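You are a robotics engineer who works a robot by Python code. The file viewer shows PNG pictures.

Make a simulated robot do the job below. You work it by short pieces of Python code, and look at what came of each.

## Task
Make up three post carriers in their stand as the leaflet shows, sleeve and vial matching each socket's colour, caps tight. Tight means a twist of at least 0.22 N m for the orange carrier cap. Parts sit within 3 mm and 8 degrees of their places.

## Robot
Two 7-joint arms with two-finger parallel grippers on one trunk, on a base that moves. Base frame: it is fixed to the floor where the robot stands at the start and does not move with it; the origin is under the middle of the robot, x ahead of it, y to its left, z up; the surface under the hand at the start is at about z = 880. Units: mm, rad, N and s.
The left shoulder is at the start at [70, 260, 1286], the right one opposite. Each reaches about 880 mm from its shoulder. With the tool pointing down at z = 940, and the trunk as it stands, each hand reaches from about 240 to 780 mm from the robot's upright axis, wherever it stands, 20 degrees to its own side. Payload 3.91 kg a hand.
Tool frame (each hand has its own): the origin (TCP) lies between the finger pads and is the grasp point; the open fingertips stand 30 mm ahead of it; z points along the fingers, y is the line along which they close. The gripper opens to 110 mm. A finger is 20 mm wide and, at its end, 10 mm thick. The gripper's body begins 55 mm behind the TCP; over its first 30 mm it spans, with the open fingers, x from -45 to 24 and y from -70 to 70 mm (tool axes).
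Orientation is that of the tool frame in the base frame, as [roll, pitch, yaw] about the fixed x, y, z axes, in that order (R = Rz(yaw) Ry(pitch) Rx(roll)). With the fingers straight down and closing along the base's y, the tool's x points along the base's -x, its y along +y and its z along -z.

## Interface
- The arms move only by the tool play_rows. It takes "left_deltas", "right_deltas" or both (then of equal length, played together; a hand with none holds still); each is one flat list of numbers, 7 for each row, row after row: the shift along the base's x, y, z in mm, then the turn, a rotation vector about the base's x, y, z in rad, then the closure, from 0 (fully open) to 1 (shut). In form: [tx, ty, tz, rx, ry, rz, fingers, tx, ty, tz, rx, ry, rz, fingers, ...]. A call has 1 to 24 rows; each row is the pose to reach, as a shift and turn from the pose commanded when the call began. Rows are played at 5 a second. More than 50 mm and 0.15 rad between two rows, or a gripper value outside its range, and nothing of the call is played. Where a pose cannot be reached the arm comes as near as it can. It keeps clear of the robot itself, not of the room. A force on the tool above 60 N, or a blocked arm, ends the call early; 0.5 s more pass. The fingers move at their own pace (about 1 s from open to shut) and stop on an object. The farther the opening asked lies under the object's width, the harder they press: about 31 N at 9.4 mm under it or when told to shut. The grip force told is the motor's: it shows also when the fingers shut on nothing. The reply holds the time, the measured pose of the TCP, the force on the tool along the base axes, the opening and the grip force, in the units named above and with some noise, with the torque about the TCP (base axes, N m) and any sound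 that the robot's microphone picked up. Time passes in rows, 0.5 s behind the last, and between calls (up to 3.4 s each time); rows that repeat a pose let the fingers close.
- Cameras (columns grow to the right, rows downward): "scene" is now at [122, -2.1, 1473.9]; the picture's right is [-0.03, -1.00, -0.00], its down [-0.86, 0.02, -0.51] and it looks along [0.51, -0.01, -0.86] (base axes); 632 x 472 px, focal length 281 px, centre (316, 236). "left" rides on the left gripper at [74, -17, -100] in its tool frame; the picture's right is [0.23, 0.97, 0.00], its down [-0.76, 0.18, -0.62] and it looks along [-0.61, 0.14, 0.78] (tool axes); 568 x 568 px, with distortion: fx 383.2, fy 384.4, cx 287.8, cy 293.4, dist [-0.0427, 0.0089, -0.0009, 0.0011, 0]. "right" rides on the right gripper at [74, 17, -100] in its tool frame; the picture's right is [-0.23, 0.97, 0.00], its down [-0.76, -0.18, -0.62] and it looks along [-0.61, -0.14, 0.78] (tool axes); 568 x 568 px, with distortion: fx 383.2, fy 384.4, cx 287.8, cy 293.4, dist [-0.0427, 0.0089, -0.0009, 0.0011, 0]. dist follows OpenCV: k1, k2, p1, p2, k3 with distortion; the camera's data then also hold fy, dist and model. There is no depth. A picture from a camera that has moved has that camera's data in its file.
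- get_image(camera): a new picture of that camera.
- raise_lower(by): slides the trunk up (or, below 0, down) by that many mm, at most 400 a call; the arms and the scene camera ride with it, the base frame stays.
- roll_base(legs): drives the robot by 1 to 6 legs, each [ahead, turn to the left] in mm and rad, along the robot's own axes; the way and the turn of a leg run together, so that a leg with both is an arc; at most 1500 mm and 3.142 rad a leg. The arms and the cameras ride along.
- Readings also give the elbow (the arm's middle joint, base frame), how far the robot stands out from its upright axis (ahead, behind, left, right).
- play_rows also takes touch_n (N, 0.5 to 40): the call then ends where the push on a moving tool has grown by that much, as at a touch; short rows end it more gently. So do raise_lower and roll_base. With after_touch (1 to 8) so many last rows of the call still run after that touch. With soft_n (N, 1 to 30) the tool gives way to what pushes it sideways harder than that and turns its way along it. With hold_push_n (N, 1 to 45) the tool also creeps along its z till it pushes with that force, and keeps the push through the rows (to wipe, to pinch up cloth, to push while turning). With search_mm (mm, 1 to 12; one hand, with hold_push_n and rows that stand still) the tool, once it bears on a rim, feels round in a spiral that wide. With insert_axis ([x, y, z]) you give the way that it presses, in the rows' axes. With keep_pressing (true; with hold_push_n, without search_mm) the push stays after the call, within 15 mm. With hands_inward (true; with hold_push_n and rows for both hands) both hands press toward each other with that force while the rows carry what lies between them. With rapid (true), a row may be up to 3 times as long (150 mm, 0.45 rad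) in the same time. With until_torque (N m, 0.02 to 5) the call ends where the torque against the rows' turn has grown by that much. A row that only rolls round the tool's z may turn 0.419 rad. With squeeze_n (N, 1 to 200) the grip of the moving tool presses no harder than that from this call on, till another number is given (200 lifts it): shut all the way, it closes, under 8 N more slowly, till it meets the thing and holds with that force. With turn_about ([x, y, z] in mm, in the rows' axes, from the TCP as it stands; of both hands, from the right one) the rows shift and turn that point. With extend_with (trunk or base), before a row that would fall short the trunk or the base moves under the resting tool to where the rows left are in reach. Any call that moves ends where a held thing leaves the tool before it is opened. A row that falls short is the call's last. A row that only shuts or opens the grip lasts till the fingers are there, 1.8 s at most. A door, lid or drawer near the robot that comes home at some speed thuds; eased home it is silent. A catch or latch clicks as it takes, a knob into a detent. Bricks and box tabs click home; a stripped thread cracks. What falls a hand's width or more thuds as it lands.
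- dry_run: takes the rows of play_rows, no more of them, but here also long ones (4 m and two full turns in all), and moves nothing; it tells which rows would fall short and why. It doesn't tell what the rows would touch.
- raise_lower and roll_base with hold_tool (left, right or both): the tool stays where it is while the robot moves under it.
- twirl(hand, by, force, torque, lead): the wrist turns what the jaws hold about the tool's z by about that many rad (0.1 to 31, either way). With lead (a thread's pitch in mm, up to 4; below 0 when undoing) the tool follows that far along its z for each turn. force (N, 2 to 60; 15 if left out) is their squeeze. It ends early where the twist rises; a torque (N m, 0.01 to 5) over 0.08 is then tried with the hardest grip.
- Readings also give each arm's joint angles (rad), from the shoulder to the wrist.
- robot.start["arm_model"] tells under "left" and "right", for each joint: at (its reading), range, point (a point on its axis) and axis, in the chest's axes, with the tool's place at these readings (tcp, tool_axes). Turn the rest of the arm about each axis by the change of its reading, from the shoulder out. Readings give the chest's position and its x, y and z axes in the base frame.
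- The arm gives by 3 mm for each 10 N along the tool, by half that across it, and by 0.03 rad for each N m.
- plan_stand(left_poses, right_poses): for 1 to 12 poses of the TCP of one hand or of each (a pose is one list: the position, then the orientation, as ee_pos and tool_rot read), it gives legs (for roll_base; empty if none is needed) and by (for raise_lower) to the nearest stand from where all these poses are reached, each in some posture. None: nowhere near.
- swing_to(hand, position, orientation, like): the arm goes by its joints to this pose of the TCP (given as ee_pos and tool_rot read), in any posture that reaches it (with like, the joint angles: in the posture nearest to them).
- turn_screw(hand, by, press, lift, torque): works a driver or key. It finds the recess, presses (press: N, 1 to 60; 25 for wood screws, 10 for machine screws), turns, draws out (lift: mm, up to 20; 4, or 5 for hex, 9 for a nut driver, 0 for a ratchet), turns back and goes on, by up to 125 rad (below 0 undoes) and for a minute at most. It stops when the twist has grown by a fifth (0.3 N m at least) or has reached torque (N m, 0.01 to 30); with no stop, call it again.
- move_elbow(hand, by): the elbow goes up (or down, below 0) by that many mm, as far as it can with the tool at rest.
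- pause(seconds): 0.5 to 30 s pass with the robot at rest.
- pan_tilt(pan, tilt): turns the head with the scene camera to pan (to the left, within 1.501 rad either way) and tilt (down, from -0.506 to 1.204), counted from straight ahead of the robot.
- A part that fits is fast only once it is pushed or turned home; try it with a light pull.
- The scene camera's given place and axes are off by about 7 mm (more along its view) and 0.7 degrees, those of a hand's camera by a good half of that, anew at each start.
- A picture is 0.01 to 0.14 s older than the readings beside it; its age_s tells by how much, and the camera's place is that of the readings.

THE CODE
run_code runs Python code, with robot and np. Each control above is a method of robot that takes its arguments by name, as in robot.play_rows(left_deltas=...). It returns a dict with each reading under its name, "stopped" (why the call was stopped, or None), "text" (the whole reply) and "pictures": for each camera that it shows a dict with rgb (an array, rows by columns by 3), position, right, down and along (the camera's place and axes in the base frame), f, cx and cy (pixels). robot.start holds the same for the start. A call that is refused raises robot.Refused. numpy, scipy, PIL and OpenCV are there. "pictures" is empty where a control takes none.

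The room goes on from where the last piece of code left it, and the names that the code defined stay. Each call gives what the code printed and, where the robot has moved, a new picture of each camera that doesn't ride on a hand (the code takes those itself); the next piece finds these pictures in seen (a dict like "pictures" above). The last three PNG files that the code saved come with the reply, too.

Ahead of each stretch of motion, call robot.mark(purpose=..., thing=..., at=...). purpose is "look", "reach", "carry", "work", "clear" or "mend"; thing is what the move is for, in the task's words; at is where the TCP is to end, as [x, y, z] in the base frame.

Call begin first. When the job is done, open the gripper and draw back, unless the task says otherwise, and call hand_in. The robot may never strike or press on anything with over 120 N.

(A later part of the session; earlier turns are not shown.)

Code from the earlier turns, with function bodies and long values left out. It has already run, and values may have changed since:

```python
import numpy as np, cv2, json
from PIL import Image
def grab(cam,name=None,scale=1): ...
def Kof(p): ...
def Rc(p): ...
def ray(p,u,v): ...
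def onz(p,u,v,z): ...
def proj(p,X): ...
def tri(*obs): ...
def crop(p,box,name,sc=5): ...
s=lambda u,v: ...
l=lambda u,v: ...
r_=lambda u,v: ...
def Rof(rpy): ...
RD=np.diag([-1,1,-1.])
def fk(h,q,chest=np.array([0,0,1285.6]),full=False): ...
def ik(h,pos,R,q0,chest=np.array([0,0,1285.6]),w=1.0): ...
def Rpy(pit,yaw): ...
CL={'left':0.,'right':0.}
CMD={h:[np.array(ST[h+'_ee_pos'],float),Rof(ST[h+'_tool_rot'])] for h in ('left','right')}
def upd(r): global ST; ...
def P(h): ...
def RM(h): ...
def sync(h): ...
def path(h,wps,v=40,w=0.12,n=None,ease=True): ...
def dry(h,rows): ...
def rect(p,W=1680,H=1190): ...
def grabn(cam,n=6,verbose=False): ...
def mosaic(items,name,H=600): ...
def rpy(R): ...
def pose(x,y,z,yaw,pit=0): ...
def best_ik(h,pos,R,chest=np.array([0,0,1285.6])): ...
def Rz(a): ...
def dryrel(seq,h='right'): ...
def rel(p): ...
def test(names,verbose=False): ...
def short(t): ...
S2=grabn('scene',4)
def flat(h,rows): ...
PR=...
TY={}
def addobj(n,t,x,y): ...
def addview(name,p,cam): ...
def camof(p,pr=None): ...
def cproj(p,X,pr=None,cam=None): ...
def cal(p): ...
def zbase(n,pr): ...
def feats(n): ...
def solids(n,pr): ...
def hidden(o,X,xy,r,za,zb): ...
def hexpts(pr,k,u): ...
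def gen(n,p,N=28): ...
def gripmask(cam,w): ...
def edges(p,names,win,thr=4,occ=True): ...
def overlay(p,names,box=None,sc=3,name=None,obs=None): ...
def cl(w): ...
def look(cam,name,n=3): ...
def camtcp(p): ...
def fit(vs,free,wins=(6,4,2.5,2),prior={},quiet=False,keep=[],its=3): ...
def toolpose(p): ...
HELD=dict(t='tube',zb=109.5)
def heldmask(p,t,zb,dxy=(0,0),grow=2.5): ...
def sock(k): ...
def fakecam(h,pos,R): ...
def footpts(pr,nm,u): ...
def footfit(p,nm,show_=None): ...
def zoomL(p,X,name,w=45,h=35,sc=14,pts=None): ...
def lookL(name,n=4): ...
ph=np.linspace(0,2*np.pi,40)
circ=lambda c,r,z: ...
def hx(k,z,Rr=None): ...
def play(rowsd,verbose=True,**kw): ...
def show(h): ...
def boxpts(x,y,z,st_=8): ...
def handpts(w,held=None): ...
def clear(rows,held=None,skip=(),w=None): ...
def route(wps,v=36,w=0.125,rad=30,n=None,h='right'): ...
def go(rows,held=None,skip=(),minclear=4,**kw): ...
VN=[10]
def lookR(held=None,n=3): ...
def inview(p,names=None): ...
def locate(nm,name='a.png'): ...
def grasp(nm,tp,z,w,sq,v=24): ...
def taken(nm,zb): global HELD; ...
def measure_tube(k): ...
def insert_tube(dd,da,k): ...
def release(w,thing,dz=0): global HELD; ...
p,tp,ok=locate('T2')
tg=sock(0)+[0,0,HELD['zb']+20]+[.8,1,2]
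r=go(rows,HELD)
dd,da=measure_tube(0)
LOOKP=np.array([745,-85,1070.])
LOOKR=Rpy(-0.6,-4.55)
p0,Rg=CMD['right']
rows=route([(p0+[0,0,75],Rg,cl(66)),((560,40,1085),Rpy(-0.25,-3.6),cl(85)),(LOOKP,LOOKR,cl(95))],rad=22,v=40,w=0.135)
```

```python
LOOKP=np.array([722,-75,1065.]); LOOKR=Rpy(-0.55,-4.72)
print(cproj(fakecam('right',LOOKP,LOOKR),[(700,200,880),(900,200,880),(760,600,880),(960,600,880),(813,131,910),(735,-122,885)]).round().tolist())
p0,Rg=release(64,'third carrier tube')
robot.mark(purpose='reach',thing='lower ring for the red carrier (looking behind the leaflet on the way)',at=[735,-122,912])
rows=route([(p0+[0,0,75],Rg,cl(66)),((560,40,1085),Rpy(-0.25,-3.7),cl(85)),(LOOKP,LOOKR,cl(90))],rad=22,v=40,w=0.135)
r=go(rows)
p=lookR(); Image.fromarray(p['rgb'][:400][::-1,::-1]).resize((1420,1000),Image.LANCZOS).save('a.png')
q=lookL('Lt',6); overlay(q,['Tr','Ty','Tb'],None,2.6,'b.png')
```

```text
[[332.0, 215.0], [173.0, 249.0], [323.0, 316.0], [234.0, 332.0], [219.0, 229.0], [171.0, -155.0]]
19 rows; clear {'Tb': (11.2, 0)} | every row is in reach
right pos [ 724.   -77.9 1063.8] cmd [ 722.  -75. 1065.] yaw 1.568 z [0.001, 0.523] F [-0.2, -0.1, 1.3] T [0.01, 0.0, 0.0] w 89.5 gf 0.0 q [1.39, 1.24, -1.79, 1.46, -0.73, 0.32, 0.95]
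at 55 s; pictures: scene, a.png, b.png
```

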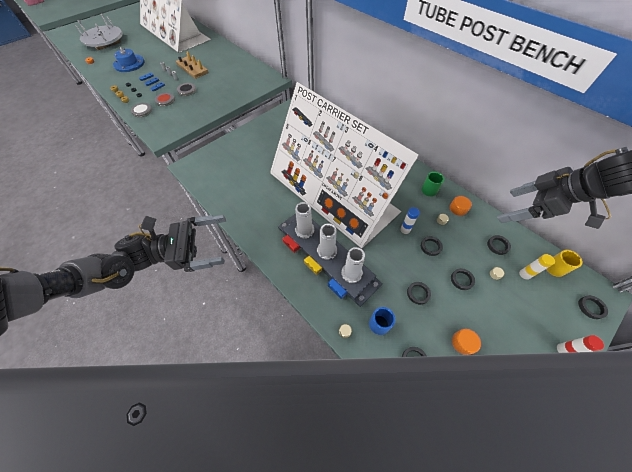

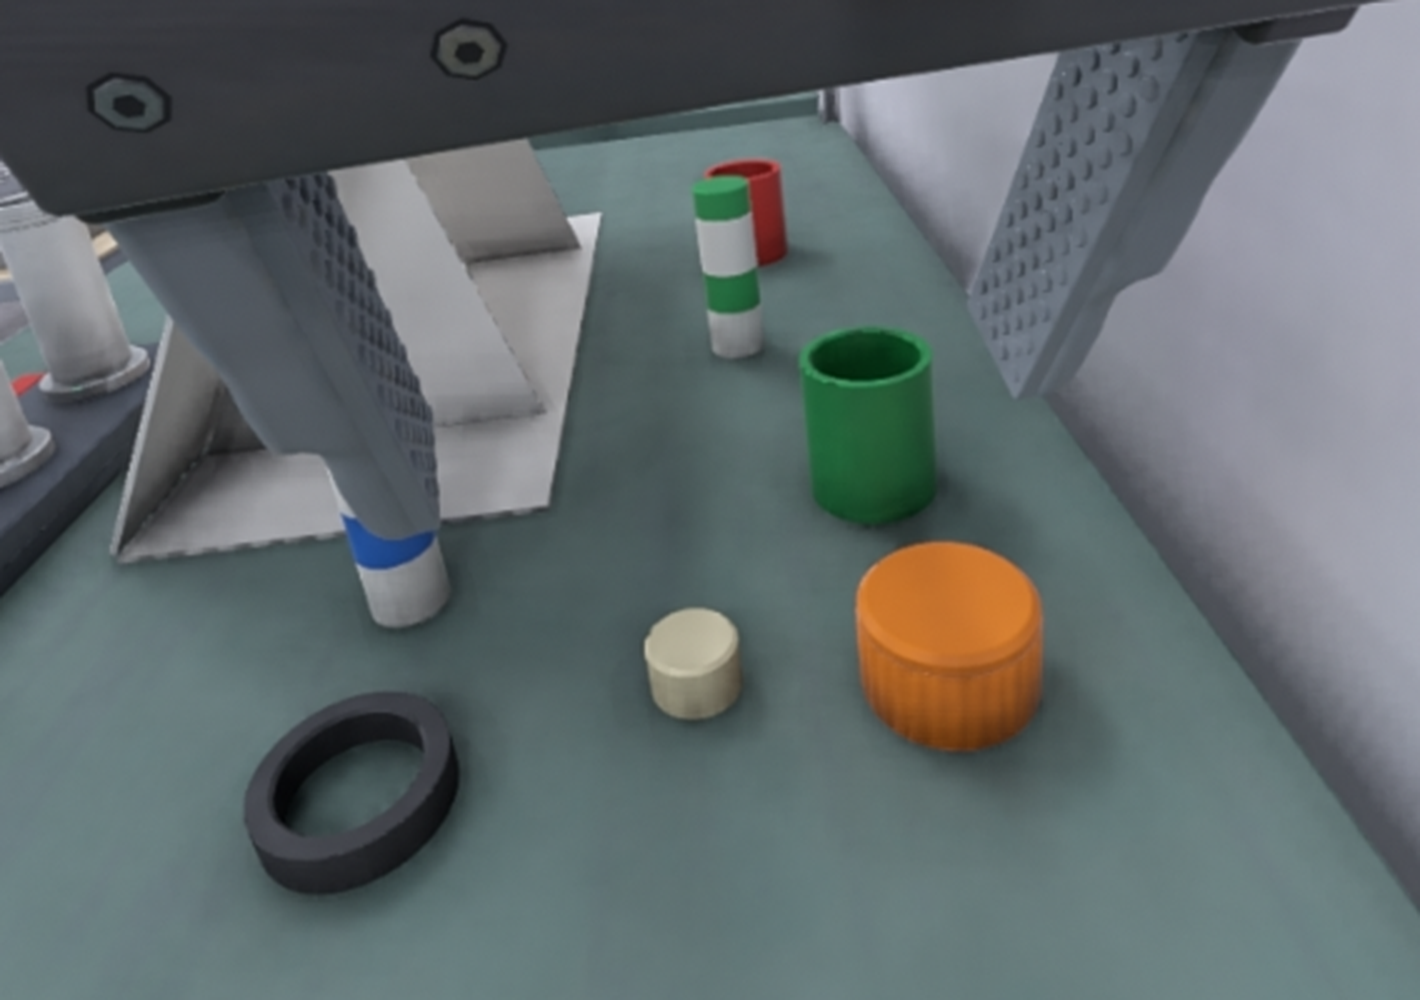

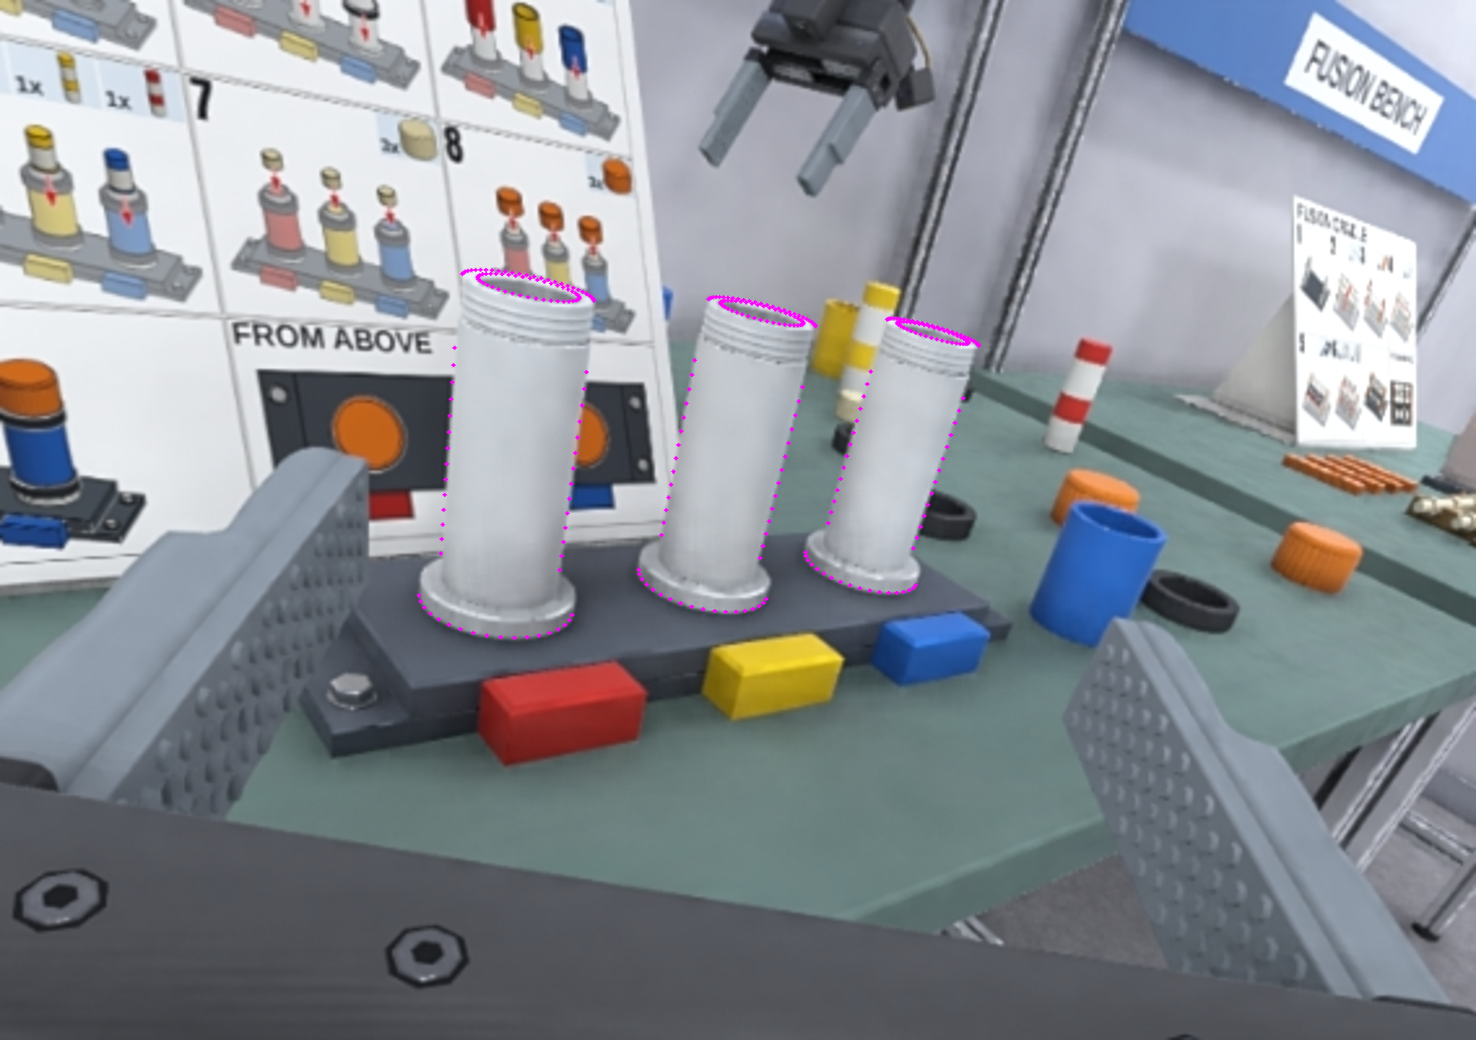

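```python
RB=p
fit([(RB,['slg','c3','p2','R4','vb'])],['v_'+RB['name']],wins=(8,5,3),quiet=True)
cb=cal(RB); fl=lambda x,y:(cb,567-(x/2.5-.5),399-(y/2.5-.5))
print('red top',onz(*fl(743,169),940),'green vial top',onz(*fl(721,186),973),'base',onz(*fl(736,357),880))
print('easel',onz(*fl(118,560),880),onz(*fl(549,507),880),onz(*fl(601,213),880),'struts',onz(*fl(543,412),882),onz(*fl(580,247),882))
print('wall',onz(*fl(1420,910),880),onz(*fl(1045,400),880),onz(*fl(838,124),880))
addobj('slr','sleeve',*onz(*fl(743,169),940)[:2]); addobj('vg','vial',*onz(*fl(721,186),973)[:2]); RB['objs']=list(TY)
fit([(RB,['slg','c3','p2','R4','vb','slr','vg']),(S2,['slg','c3','p2','R4','vb'])],['slr','vg','slg','c3','p2','R4','vb','v_'+RB['name']],wins=(6,4,3,2))
overlay(RB,['slg','c3','p2','R4','vb','slr','vg'],None,2.6,'a.png')
```

```text
red top [841.31 429.47 940.  ] green vial top [796.29 285.69 973.  ] base [790.58 271.19 880.  ]
easel [492.35 197.55 880.  ] [681.2  166.59 880.  ] [749.9  585.51 880.  ] struts [683.39 250.03 882.  ] [724.76 500.54 882.  ]
wall [869.28 -78.53 880.  ] [913.48 163.18 880.  ] [1021.04  754.11  880.  ]
slr [838.34 421.41] +- [0.88 1.85]
vg [796.09 287.31] +- [0.61 1.24]
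slg [814.97 129.26] +- [0.47 0.44]
c3 [798.64  22.65] +- [0.43 0.36]
p2 [722.4   47.02] +- [0.41 0.34]
R4 [616.78  34.46] +- [0.42 0.35]
vb [625.53 124.03] +- [0.45 0.41]
v_R23 [-1.62 -0.54 -0.47  0.49 -0.94 -0.76] +- [0.52 0.44 0.49 1.09 1.17 1.08]
n 721 median 0.21 inl 0.94
at 55 s; pictures: a.png
```

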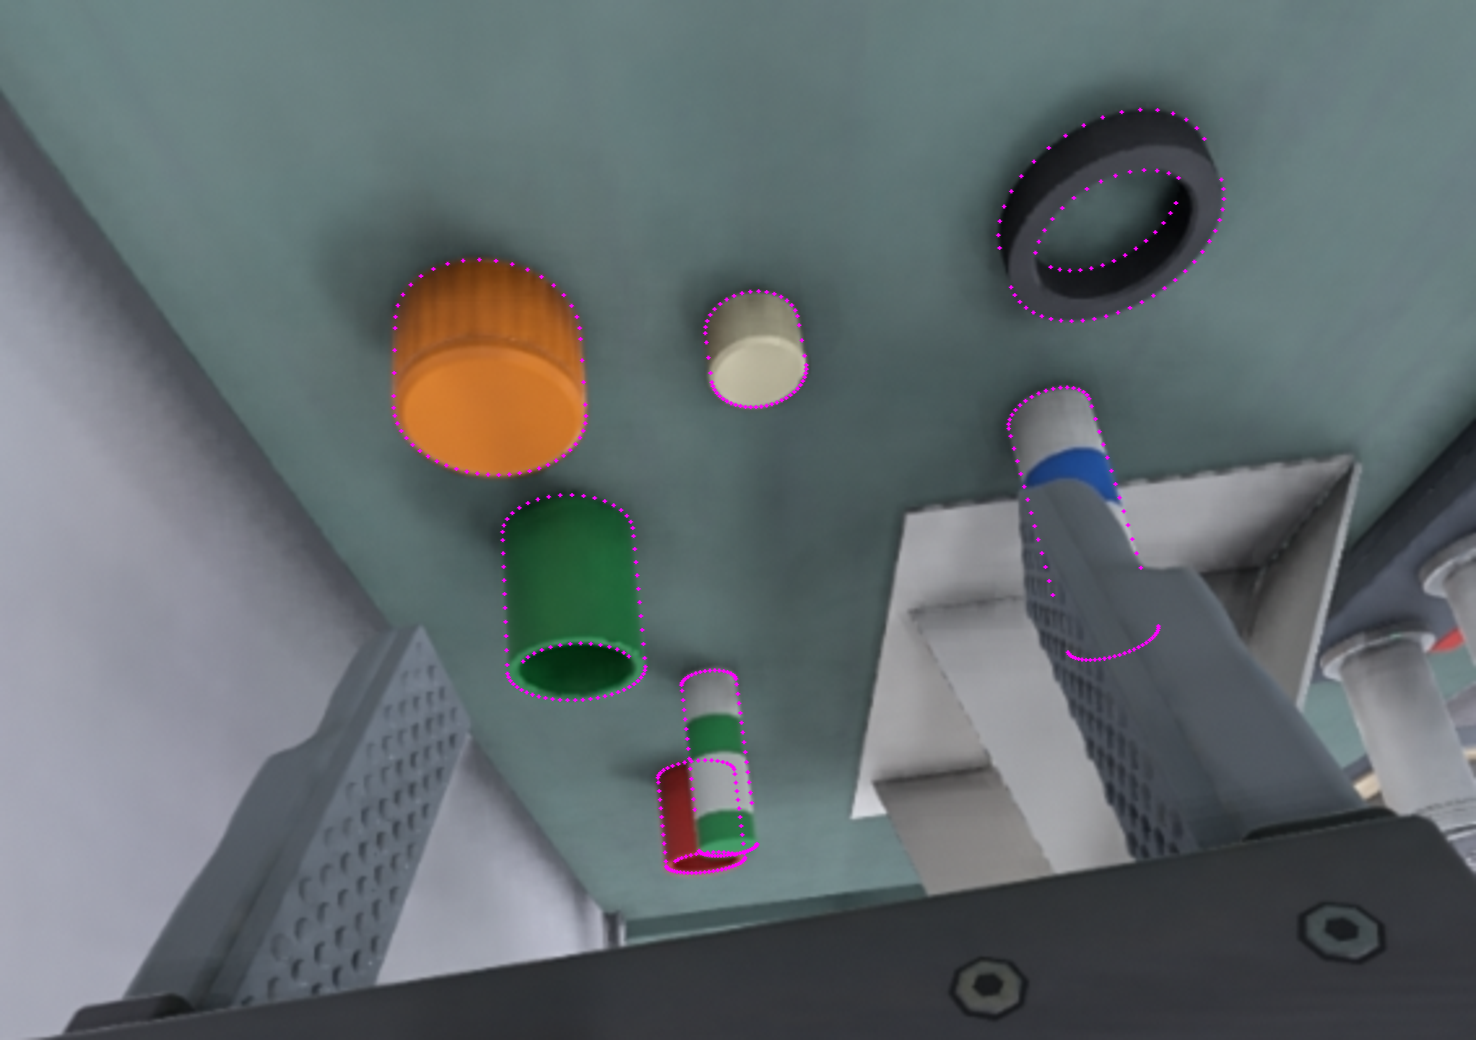

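```python
rows=route([(np.r_[PR['R5']+[-2,6],985],Rpy(-0.08,-4.72),cl(80)),(np.r_[PR['R5'],948],-4.72,cl(80))],v=32)
r=go(rows)
p,tp,ok=locate('R5')
```

```text
7 rows; clear {} | every row is in reach
right pos [ 736.2 -127.7  948.2] cmd [ 734.96 -122.85  948.  ] yaw 1.568 z [0.002, -0.005] F [0.3, -0.2, -0.7] T [0.0, 0.04, -0.02] w 85.8 gf 0.1 q [1.3, 0.93, -1.95, 1.12, -0.96, 0.1, 0.91]
R5 [ 735.47 -122.88] moved [ 0.51 -0.02] edge pts 74 med 0.32 | tool [ 736.06 -126.13  947.59] cmd-tool [-1.1   3.28  0.41] tilt [ 2.3 -3.8]
at 58 s; pictures: scene, a.png
```

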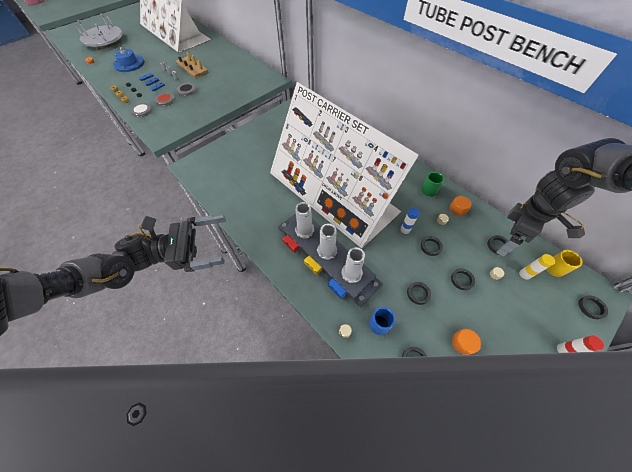

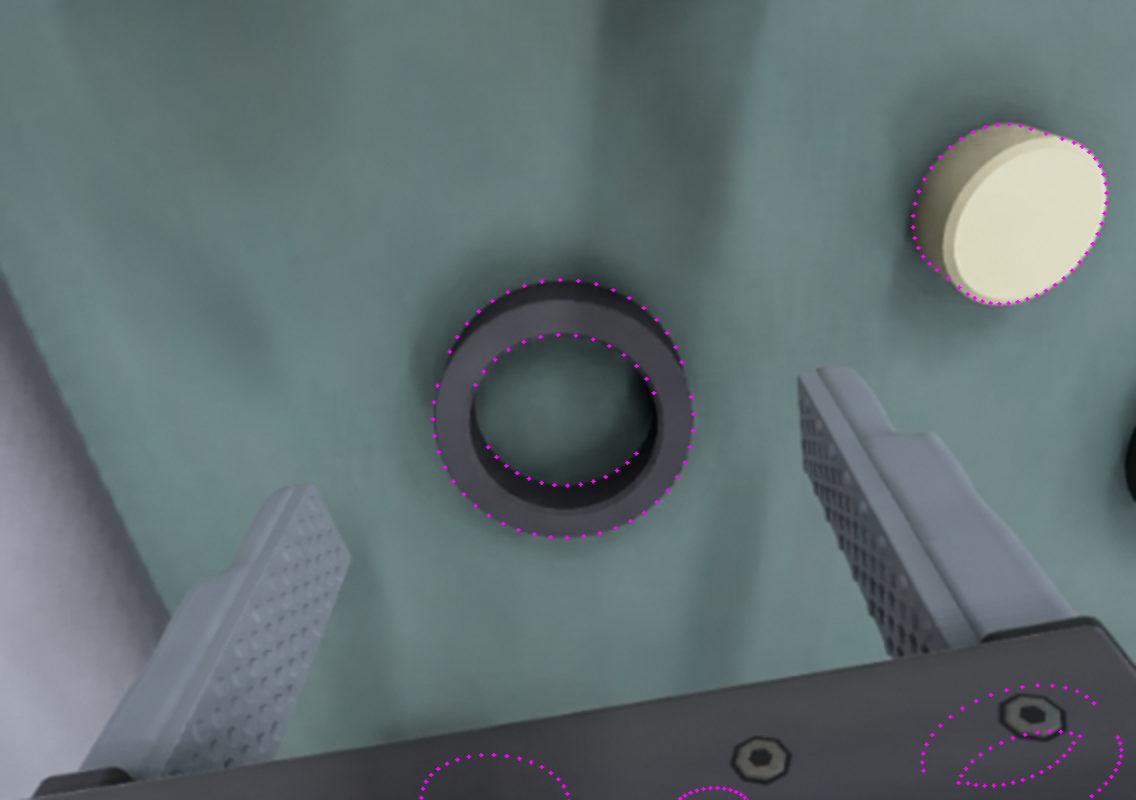

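```python
def heldmask(p,t,zb,dxy=(0,0),grow=2.0):
    q=fakecam('right',np.zeros(3),np.eye(3)); TY['_']=t; so=solids('_',PR); TY.pop('_'); m=np.zeros((568,568),np.uint8)
    C=lambda r,z:np.c_[dxy[0]+r*np.cos(ph),dxy[1]+r*np.sin(ph),np.full(40,zb-z)]
    def poly(B):
        mm=np.zeros((568,568),np.uint8); cv2.fillConvexPoly(mm,cv2.convexHull(cproj(q,B).round().astype(np.int32)),1); return mm
    for r,za,zb_ in so: m|=poly(np.vstack([C(r+grow,za-.5),C(r+grow,zb_+.5)]))
    if t=='ring': m&=1-(poly(C(PR[t][1]-grow,0))&poly(C(PR[t][1]-grow,PR[t][2])))
    p['mask']=p['mask0']|m if 'mask0' in p else p['mask']|m
def inhand(p,name=None):
    """fits the held part in the tool frame from picture p"""
    q=fakecam('right',np.zeros(3),RD); q.update(rgb=p['rgb'],f32=p['f32'],R0=Rc(q),name='hand',mask=p['mask0'],objs=[]); PR['v_hand']=np.zeros(6)
    dxy=HELD.get('dxy',np.zeros(2)); TY['H']=HELD['t']; PR['H']=RD@np.r_[dxy,HELD['zb']]
    ob=fit([(q,['H'])],['H'],wins=HELD.pop('wins',(5,3,2)),prior={'H':np.array([3,1.,1.5])},quiet=True)
    res=np.concatenate([((cproj(q,o[2](PR)[o[3]])-o[4])*o[5]).sum(1) for o in ob]); h=RD@PR['H']
    print('in hand',h,'pts',len(res),'med',np.median(abs(res)).round(2)); HELD['dxy']=h[:2]; HELD['zb']=h[2]
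    if name: overlay(q,['H'],(130,60,440,370),3,name,ob)
    TY.pop('H'); return h
TUBE={0:'Tb',1:'Ty',2:'Tr'}
def aim(k,name='a.png',stack=()):
    """from the hover: where the held part is against the tube; returns the shift in x,y and the part's lower edge height"""
    p=lookR(); h=inhand(p); heldmask(p,HELD['t'],HELD['zb'],HELD['dxy']); T=TUBE[k]
    oth=[n for n in inview(p) if n!=T]
    fit([(p,oth+[T])],['v_'+p['name']],wins=(7,4,2.5),quiet=True)
    ob=fit([(p,oth+[T])],['v_'+p['name'],(T,[0,1])],wins=(2.5,2),prior={T:.5},quiet=True)
    tp,tR=toolpose(p); H=tp+tR@h; dd=np.r_[PR[T][:2]-H[:2],0]
    print('tube',PR[T],'pts',sum(o[3].sum() for o in ob if o[1]==T),'| part',H,'| shift',dd[:2],'cmd-tool',CMD['right'][0]-tp,'tilt',(tR[:2,2]*1000).round(1))
    TY['H']=HELD['t']; PR['H']=H
    im1=overlay(p,oth+[T,'H'],(110,50,460,370),2.8,None,ob)
    VN[0]+=1; q=lookL('L%d'%VN[0]); q['objs']=list(TY); fit([(q,['Tb','Ty','Tr','c2','vr'][:5 if 'c2' in TY and 'vr' in TY else 3])],['v_'+q['name']],wins=(3,2),quiet=True)
    u=cproj(q,np.r_[H[:2],1020])[0].astype(int); im2=overlay(q,[T,'H'],(u[0]-45,u[1]-56,u[0]+45,u[1]+56),8)
    TY.pop('H'); Image.fromarray(np.hstack([im1[:896],im2[:896]])).save(name)
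    return dd,H[2],tp
assert ok
r=grasp('R5',tp,913.6,76,14); assert 55<r['right_width']<62
taken('R5',913.6-PR['z0'][0]); HELD['wins']=(10,6,3,2)
p=lookR(); h=inhand(p,'b.png')
```

```text
clear {'table': (4.0, 2), 'R5': (7.4, 2)}
right pos [ 736.3 -120.7  912.9] cmd [ 734.37 -119.6   914.01] yaw 1.569 z [-0.002, -0.004] F [-0.1, 0.0, 0.1] T [0.02, -0.01, 0.02] w 58.4 gf 12.1 q [1.22, 0.86, -1.95, 0.99, -0.91, 0.13, 0.88]
in hand [ 1.19  0.32 33.08] pts 61 med 0.32
at 61 s; pictures: scene, b.png
```

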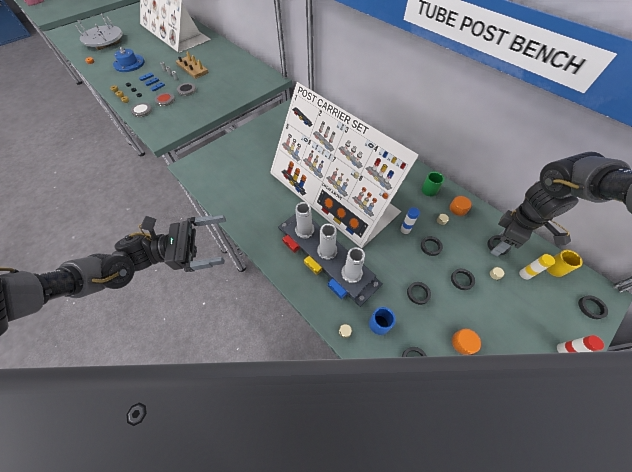

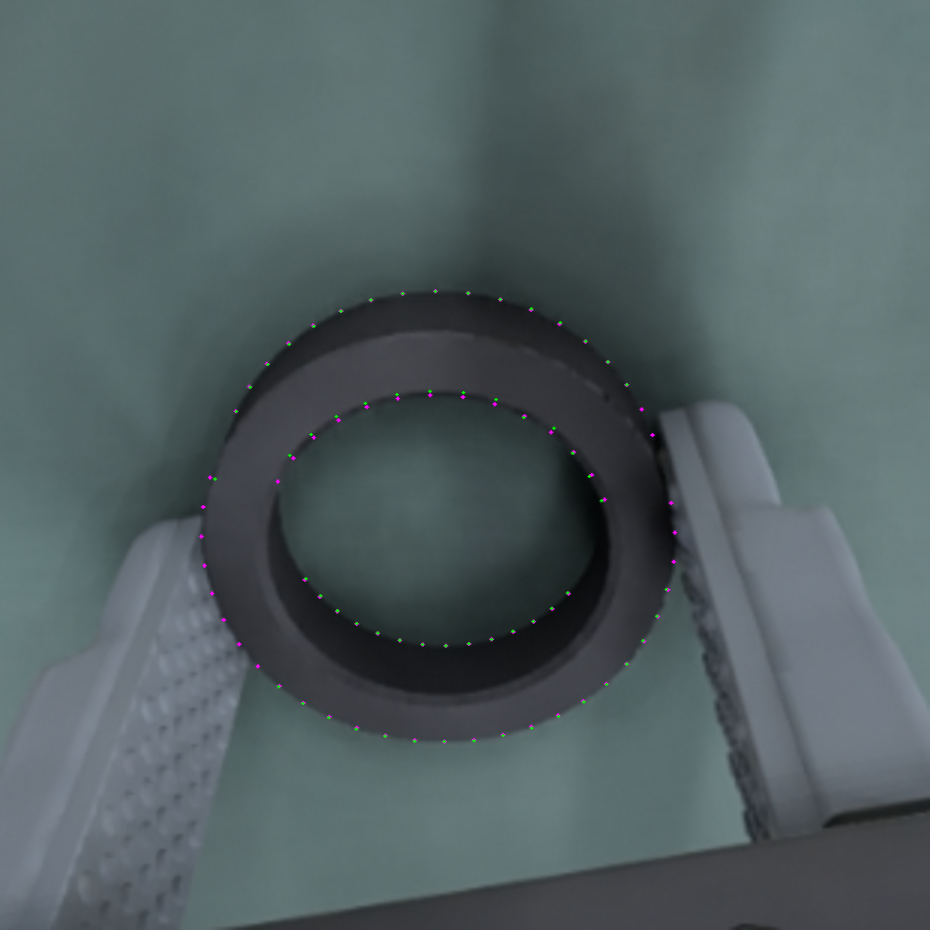

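```python
TOP=1013.1
def over(k,yaw,gap=10):
    R=Rpy(0,yaw); return np.r_[PR[TUBE[k]][:2],TOP+gap]-R@np.r_[HELD.get('dxy',np.zeros(2)),HELD['zb']]
robot.mark(purpose='carry',thing='lower ring onto the red carrier',at=[433,361,966])
p0,Rg=CMD['right']; Y=-4.4; tg=over(2,Y)
rows=route([(p0+[-8,8,75],-4.72,1),((500,70,1085),-4.55,1),(tg+[-5,-35,22],Y,1),(tg,Y,1)],v=42,rad=55)
r=go(rows,HELD,minclear=3)
dd,zb,tp=aim(2)
```

```text
18 rows; clear {'table': (12.0, 0), 'Tr': (12.3, 17)} | every row is in reach
right pos [ 433.9  360.8 1054.8] cmd [ 433.46  362.42 1056.18] yaw 1.886 z [-0.002, 0.004] F [-0.5, -0.3, -0.6] T [0.01, -0.03, -0.04] w 58.4 gf 12.1 q [1.55, -0.18, -2.02, 1.04, -1.17, 0.21, 1.61]
in hand [ 0.99  0.3  33.29] pts 61 med 0.16
tube [433.44 361.12 890.3 ] pts 69 | part [ 432.99  360.   1022.94] | shift [0.45 1.12] cmd-tool [ 0.42  1.55 -0.06] tilt [-1.9  4.8]
at 65 s; pictures: scene, a.png
```

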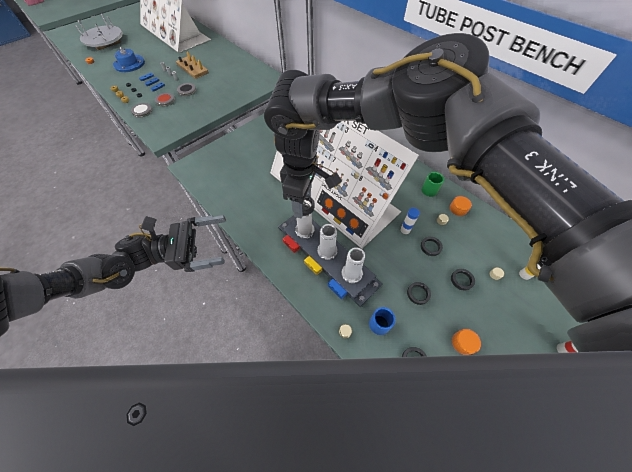

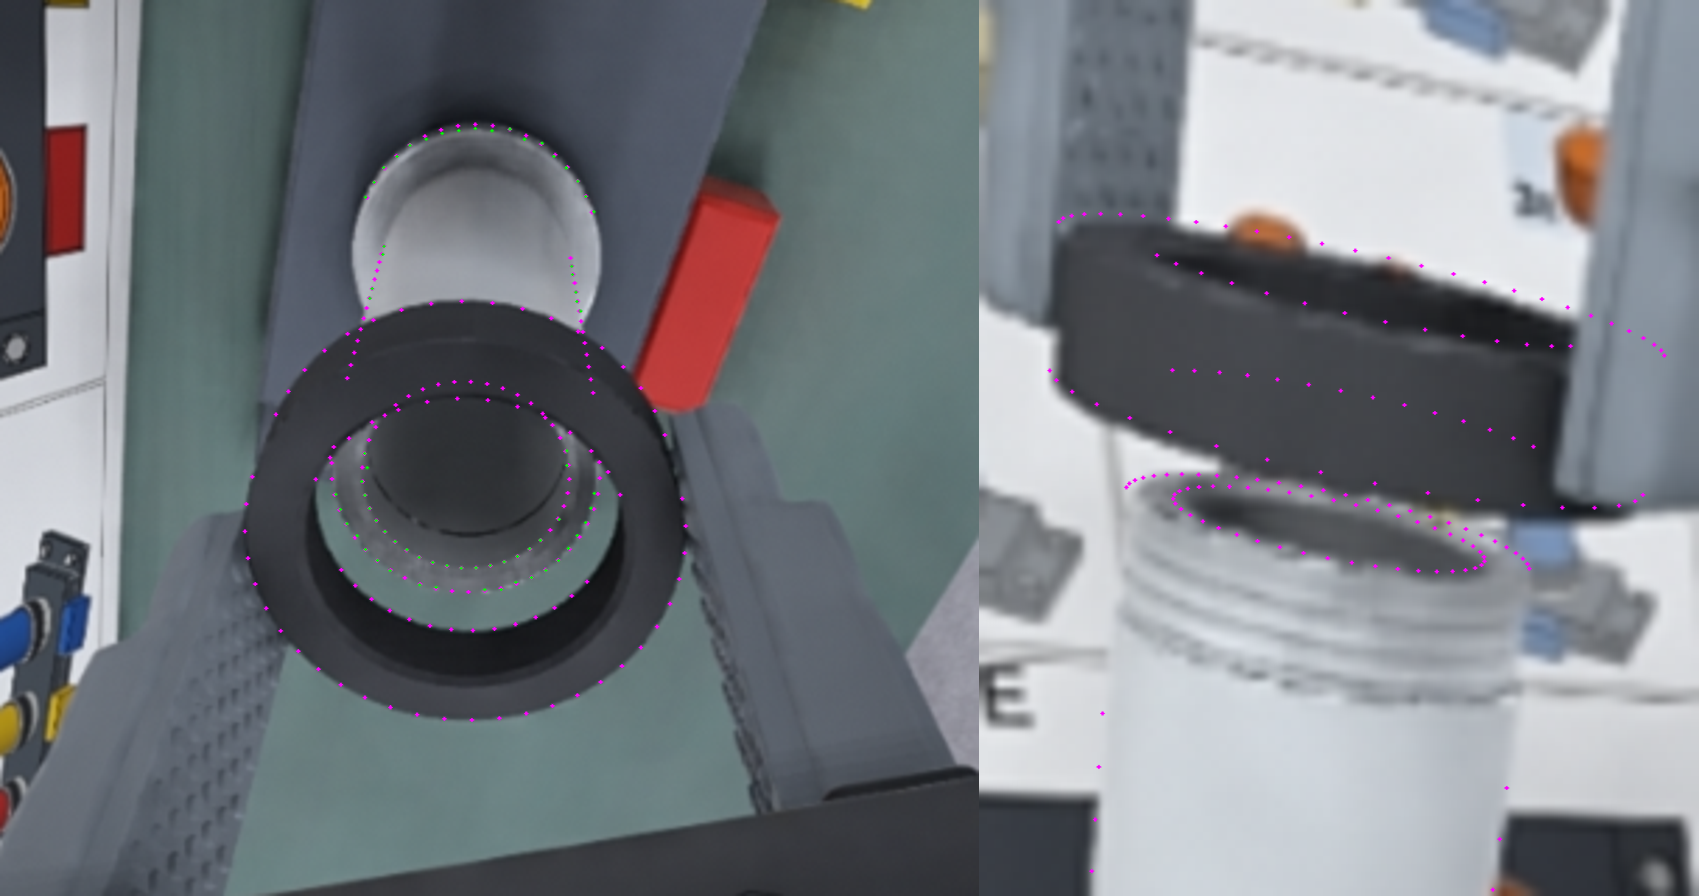

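```python
def lower(dd,tp,ztcp,touch=6,step=9,first=4):
    p0,Rg=CMD['right']; D=ztcp-tp[2]; n=max(2,int(np.ceil(abs(D+first)/step)))
    rows=[(p0+dd+[0,0,-first],Rg,1)]+[(p0+dd+[0,0,z],Rg,1) for z in np.linspace(-first,D,n+1)[1:]]
    return play({'right':rows},touch_n=touch)
def side(k,name='a.png',names=(),z=965,w=70,h=90,sc=5):
    VN[0]+=1; q=lookL('L%d'%VN[0]); u=cproj(q,np.r_[sock(k)[:2],z])[0].astype(int)
    overlay(q,list(names),(u[0]-w,max(0,u[1]-h),u[0]+w,u[1]+h),sc,name); return q
r=lower(dd,tp,964)
q=side(2)
```

```text
right pos [433.4 361.4 963.2] cmd [433.91 363.54 963.94] yaw 1.887 z [0.003, -0.004] F [0.6, 1.3, 0.4] T [-0.05, 0.0, -0.02] w 58.4 gf 12.0 q [1.36, -0.27, -2.14, 0.76, -1.07, 0.21, 1.49]
at 69 s; pictures: scene, a.png
```

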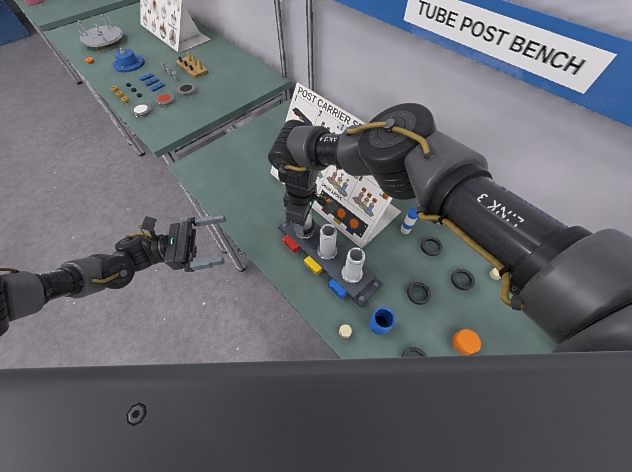

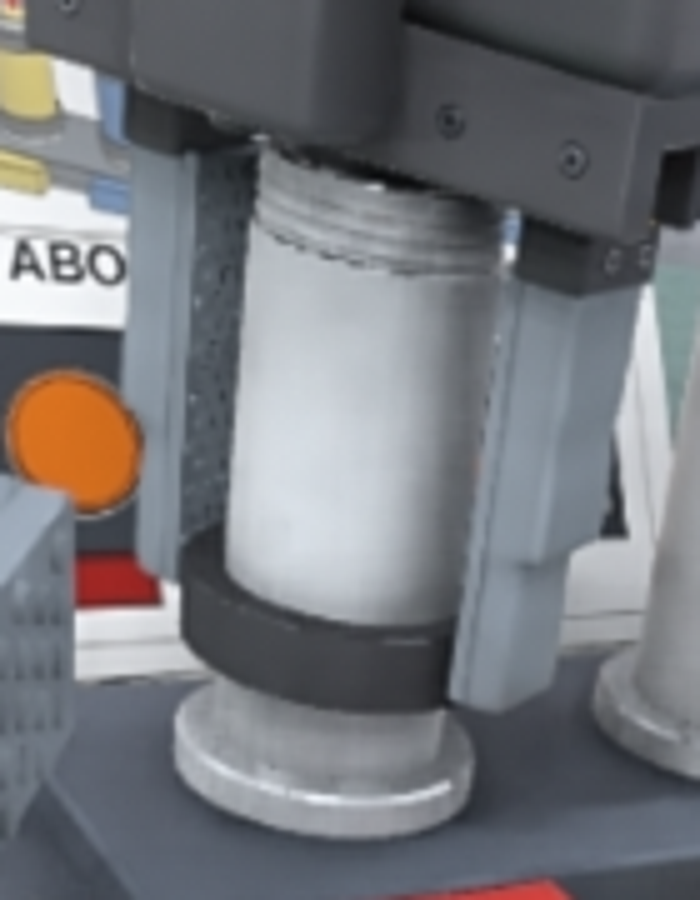

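```python
p0,Rg=release(74,'lower ring on the red carrier')
addobj('Lr','ring',0,0); PR['Lr']=np.r_[PR['Tr'][:2],911]
q=side(2,names=['Lr'])
```

```text
at 70 s; pictures: scene, a.png
```

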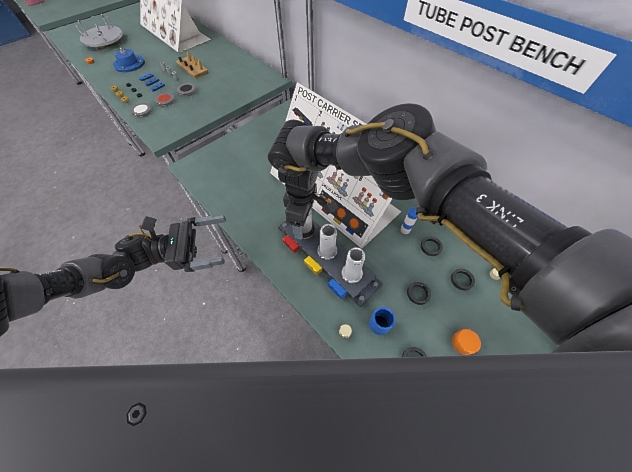

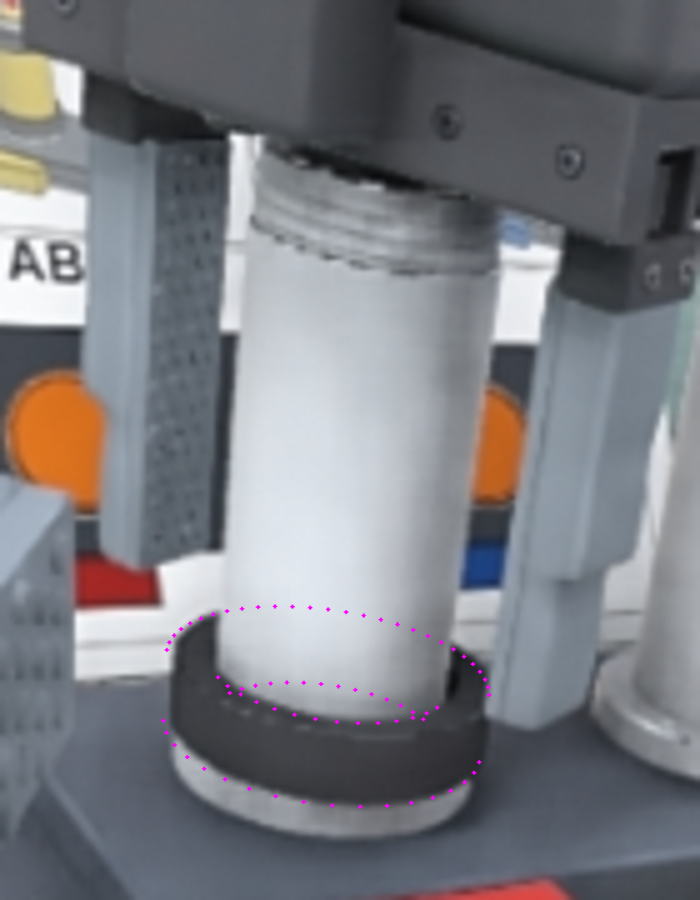

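```python
def goto_part(nm,yaw,zh,w,thing,via=(),up=1068,zg=None):
    p0,Rg=CMD['right']; robot.mark(purpose='reach',thing=thing,at=[*PR[nm][:2].round().tolist(),zg or zh-35])
    tgt=np.r_[PR[nm][:2],zh]; prev=np.array(via[-1][0]) if via else p0
    back=(prev-tgt)[:2]; back=back/np.linalg.norm(back)
    wps=[(np.r_[p0[:2],max(up,p0[2]+25)],Rg,CL['right'])]+[(v_,y_,cl(w)) for v_,y_ in via]+[(np.r_[tgt[:2]+back*12,zh+45],yaw,cl(w)),(tgt,yaw,cl(w))]
    rows=route(wps,v=42,rad=24); rows=rows[:-1]+[((rows[-2][0]*.25+rows[-1][0]*.75),rows[-1][1],rows[-1][2]),rows[-1]]
    return go(rows)
def carry(k,yaw,thing,zend,via=(),lift=70,gap=10,minclear=3):
    p0,Rg=CMD['right']; tg=over(k,yaw,gap); robot.mark(purpose='carry',thing=thing,at=[*tg[:2].round().tolist(),zend])
    prev=np.array(via[-1][0]) if via else p0; back=(prev-tg)[:2]; back/=np.linalg.norm(back)
    wps=[(p0+[0,0,lift],Rg,1)]+[(v_,y_,1) for v_,y_ in via]+[(tg+np.r_[back*25,18],yaw,1),(tg,yaw,1)]
    rows=route(wps,v=42,rad=35); rows=rows[:-1]+[((rows[-2][0]*.25+rows[-1][0]*.75),rows[-1][1],rows[-1][2]),rows[-1]]
    return go(rows,HELD,minclear=minclear)
def pick(nm,tp,z,w,sq,wexp,name='b.png'):
    r=grasp(nm,tp,z,w,sq); assert abs(r['right_width']-wexp)<3.5
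    taken(nm,z-PR['z0'][0]); HELD['wins']=(10,6,3,2); return inhand(lookR(),name)
Y=-4.4
goto_part('R4',Y,948,78,'lower ring for the yellow carrier',via=[((470,150,1072),Y)])
p,tp,ok=locate('R4','c.png'); assert ok
pick('R4',tp,913.6,76,14,58.4)
carry(1,Y,'lower ring onto the yellow carrier',964,via=[((490,130,1075),Y)],lift=80)
dd,zb,tp=aim(1)
```

```text
16 rows; clear {'Tr': (14.8, 1), 'vb': (21.1, 11), 'Lr': (22.1, 0), 'leaflet': (23.0, 10)} | every row is in reach
right pos [620.1  29.8 946.6] cmd [616.78  34.46 948.  ] yaw 1.885 z [0.0, -0.003] F [0.9, -0.4, -0.7] T [-0.02, 0.03, -0.04] w 78.3 gf 0.1 q [1.4, 0.68, -2.12, 1.49, -0.92, -0.08, 1.16]
R4 [616.23  34.83] moved [-0.55  0.37] edge pts 67 med 0.28 | tool [616.82  30.28 946.1 ] cmd-tool [-0.05  4.18  1.9 ] tilt [ 0.3 -2.9]
clear {'table': (5.5, 2), 'R4': (7.2, 2), 'vb': (18.2, 2)}
right pos [617.2  37.7 916.2] cmd [616.18  39.01 915.5 ] yaw 1.883 z [-0.001, -0.003] F [0.1, -0.8, 0.0] T [-0.03, 0.01, 0.01] w 57.2 gf 11.7 q [1.34, 0.63, -2.11, 1.4, -0.87, -0.08, 1.13]
in hand [ 3.04  0.42 35.08] pts 61 med 0.23
13 rows; clear {'table': (11.0, 0), 'Ty': (11.3, 12), 'vb': (20.1, 0)} | every row is in reach
right pos [ 415.7  270.3 1056.3] cmd [ 415.49  270.82 1058.18] yaw 1.885 z [0.002, -0.0] F [-0.2, 0.0, -0.3] T [-0.02, -0.02, -0.01] w 57.2 gf 11.3 q [1.56, 0.06, -1.93, 1.56, -1.21, -0.01, 1.84]
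in hand [ 2.86  0.3  35.22] pts 62 med 0.16
tube [416.26 267.86 890.3 ] pts 66 | part [ 415.59  266.62 1022.71] | shift [0.67 1.24] cmd-tool [0.54 1.29 0.26] tilt [ 1.7 -2.6]
at 79 s; pictures: scene, c.png, b.png, a.png
```

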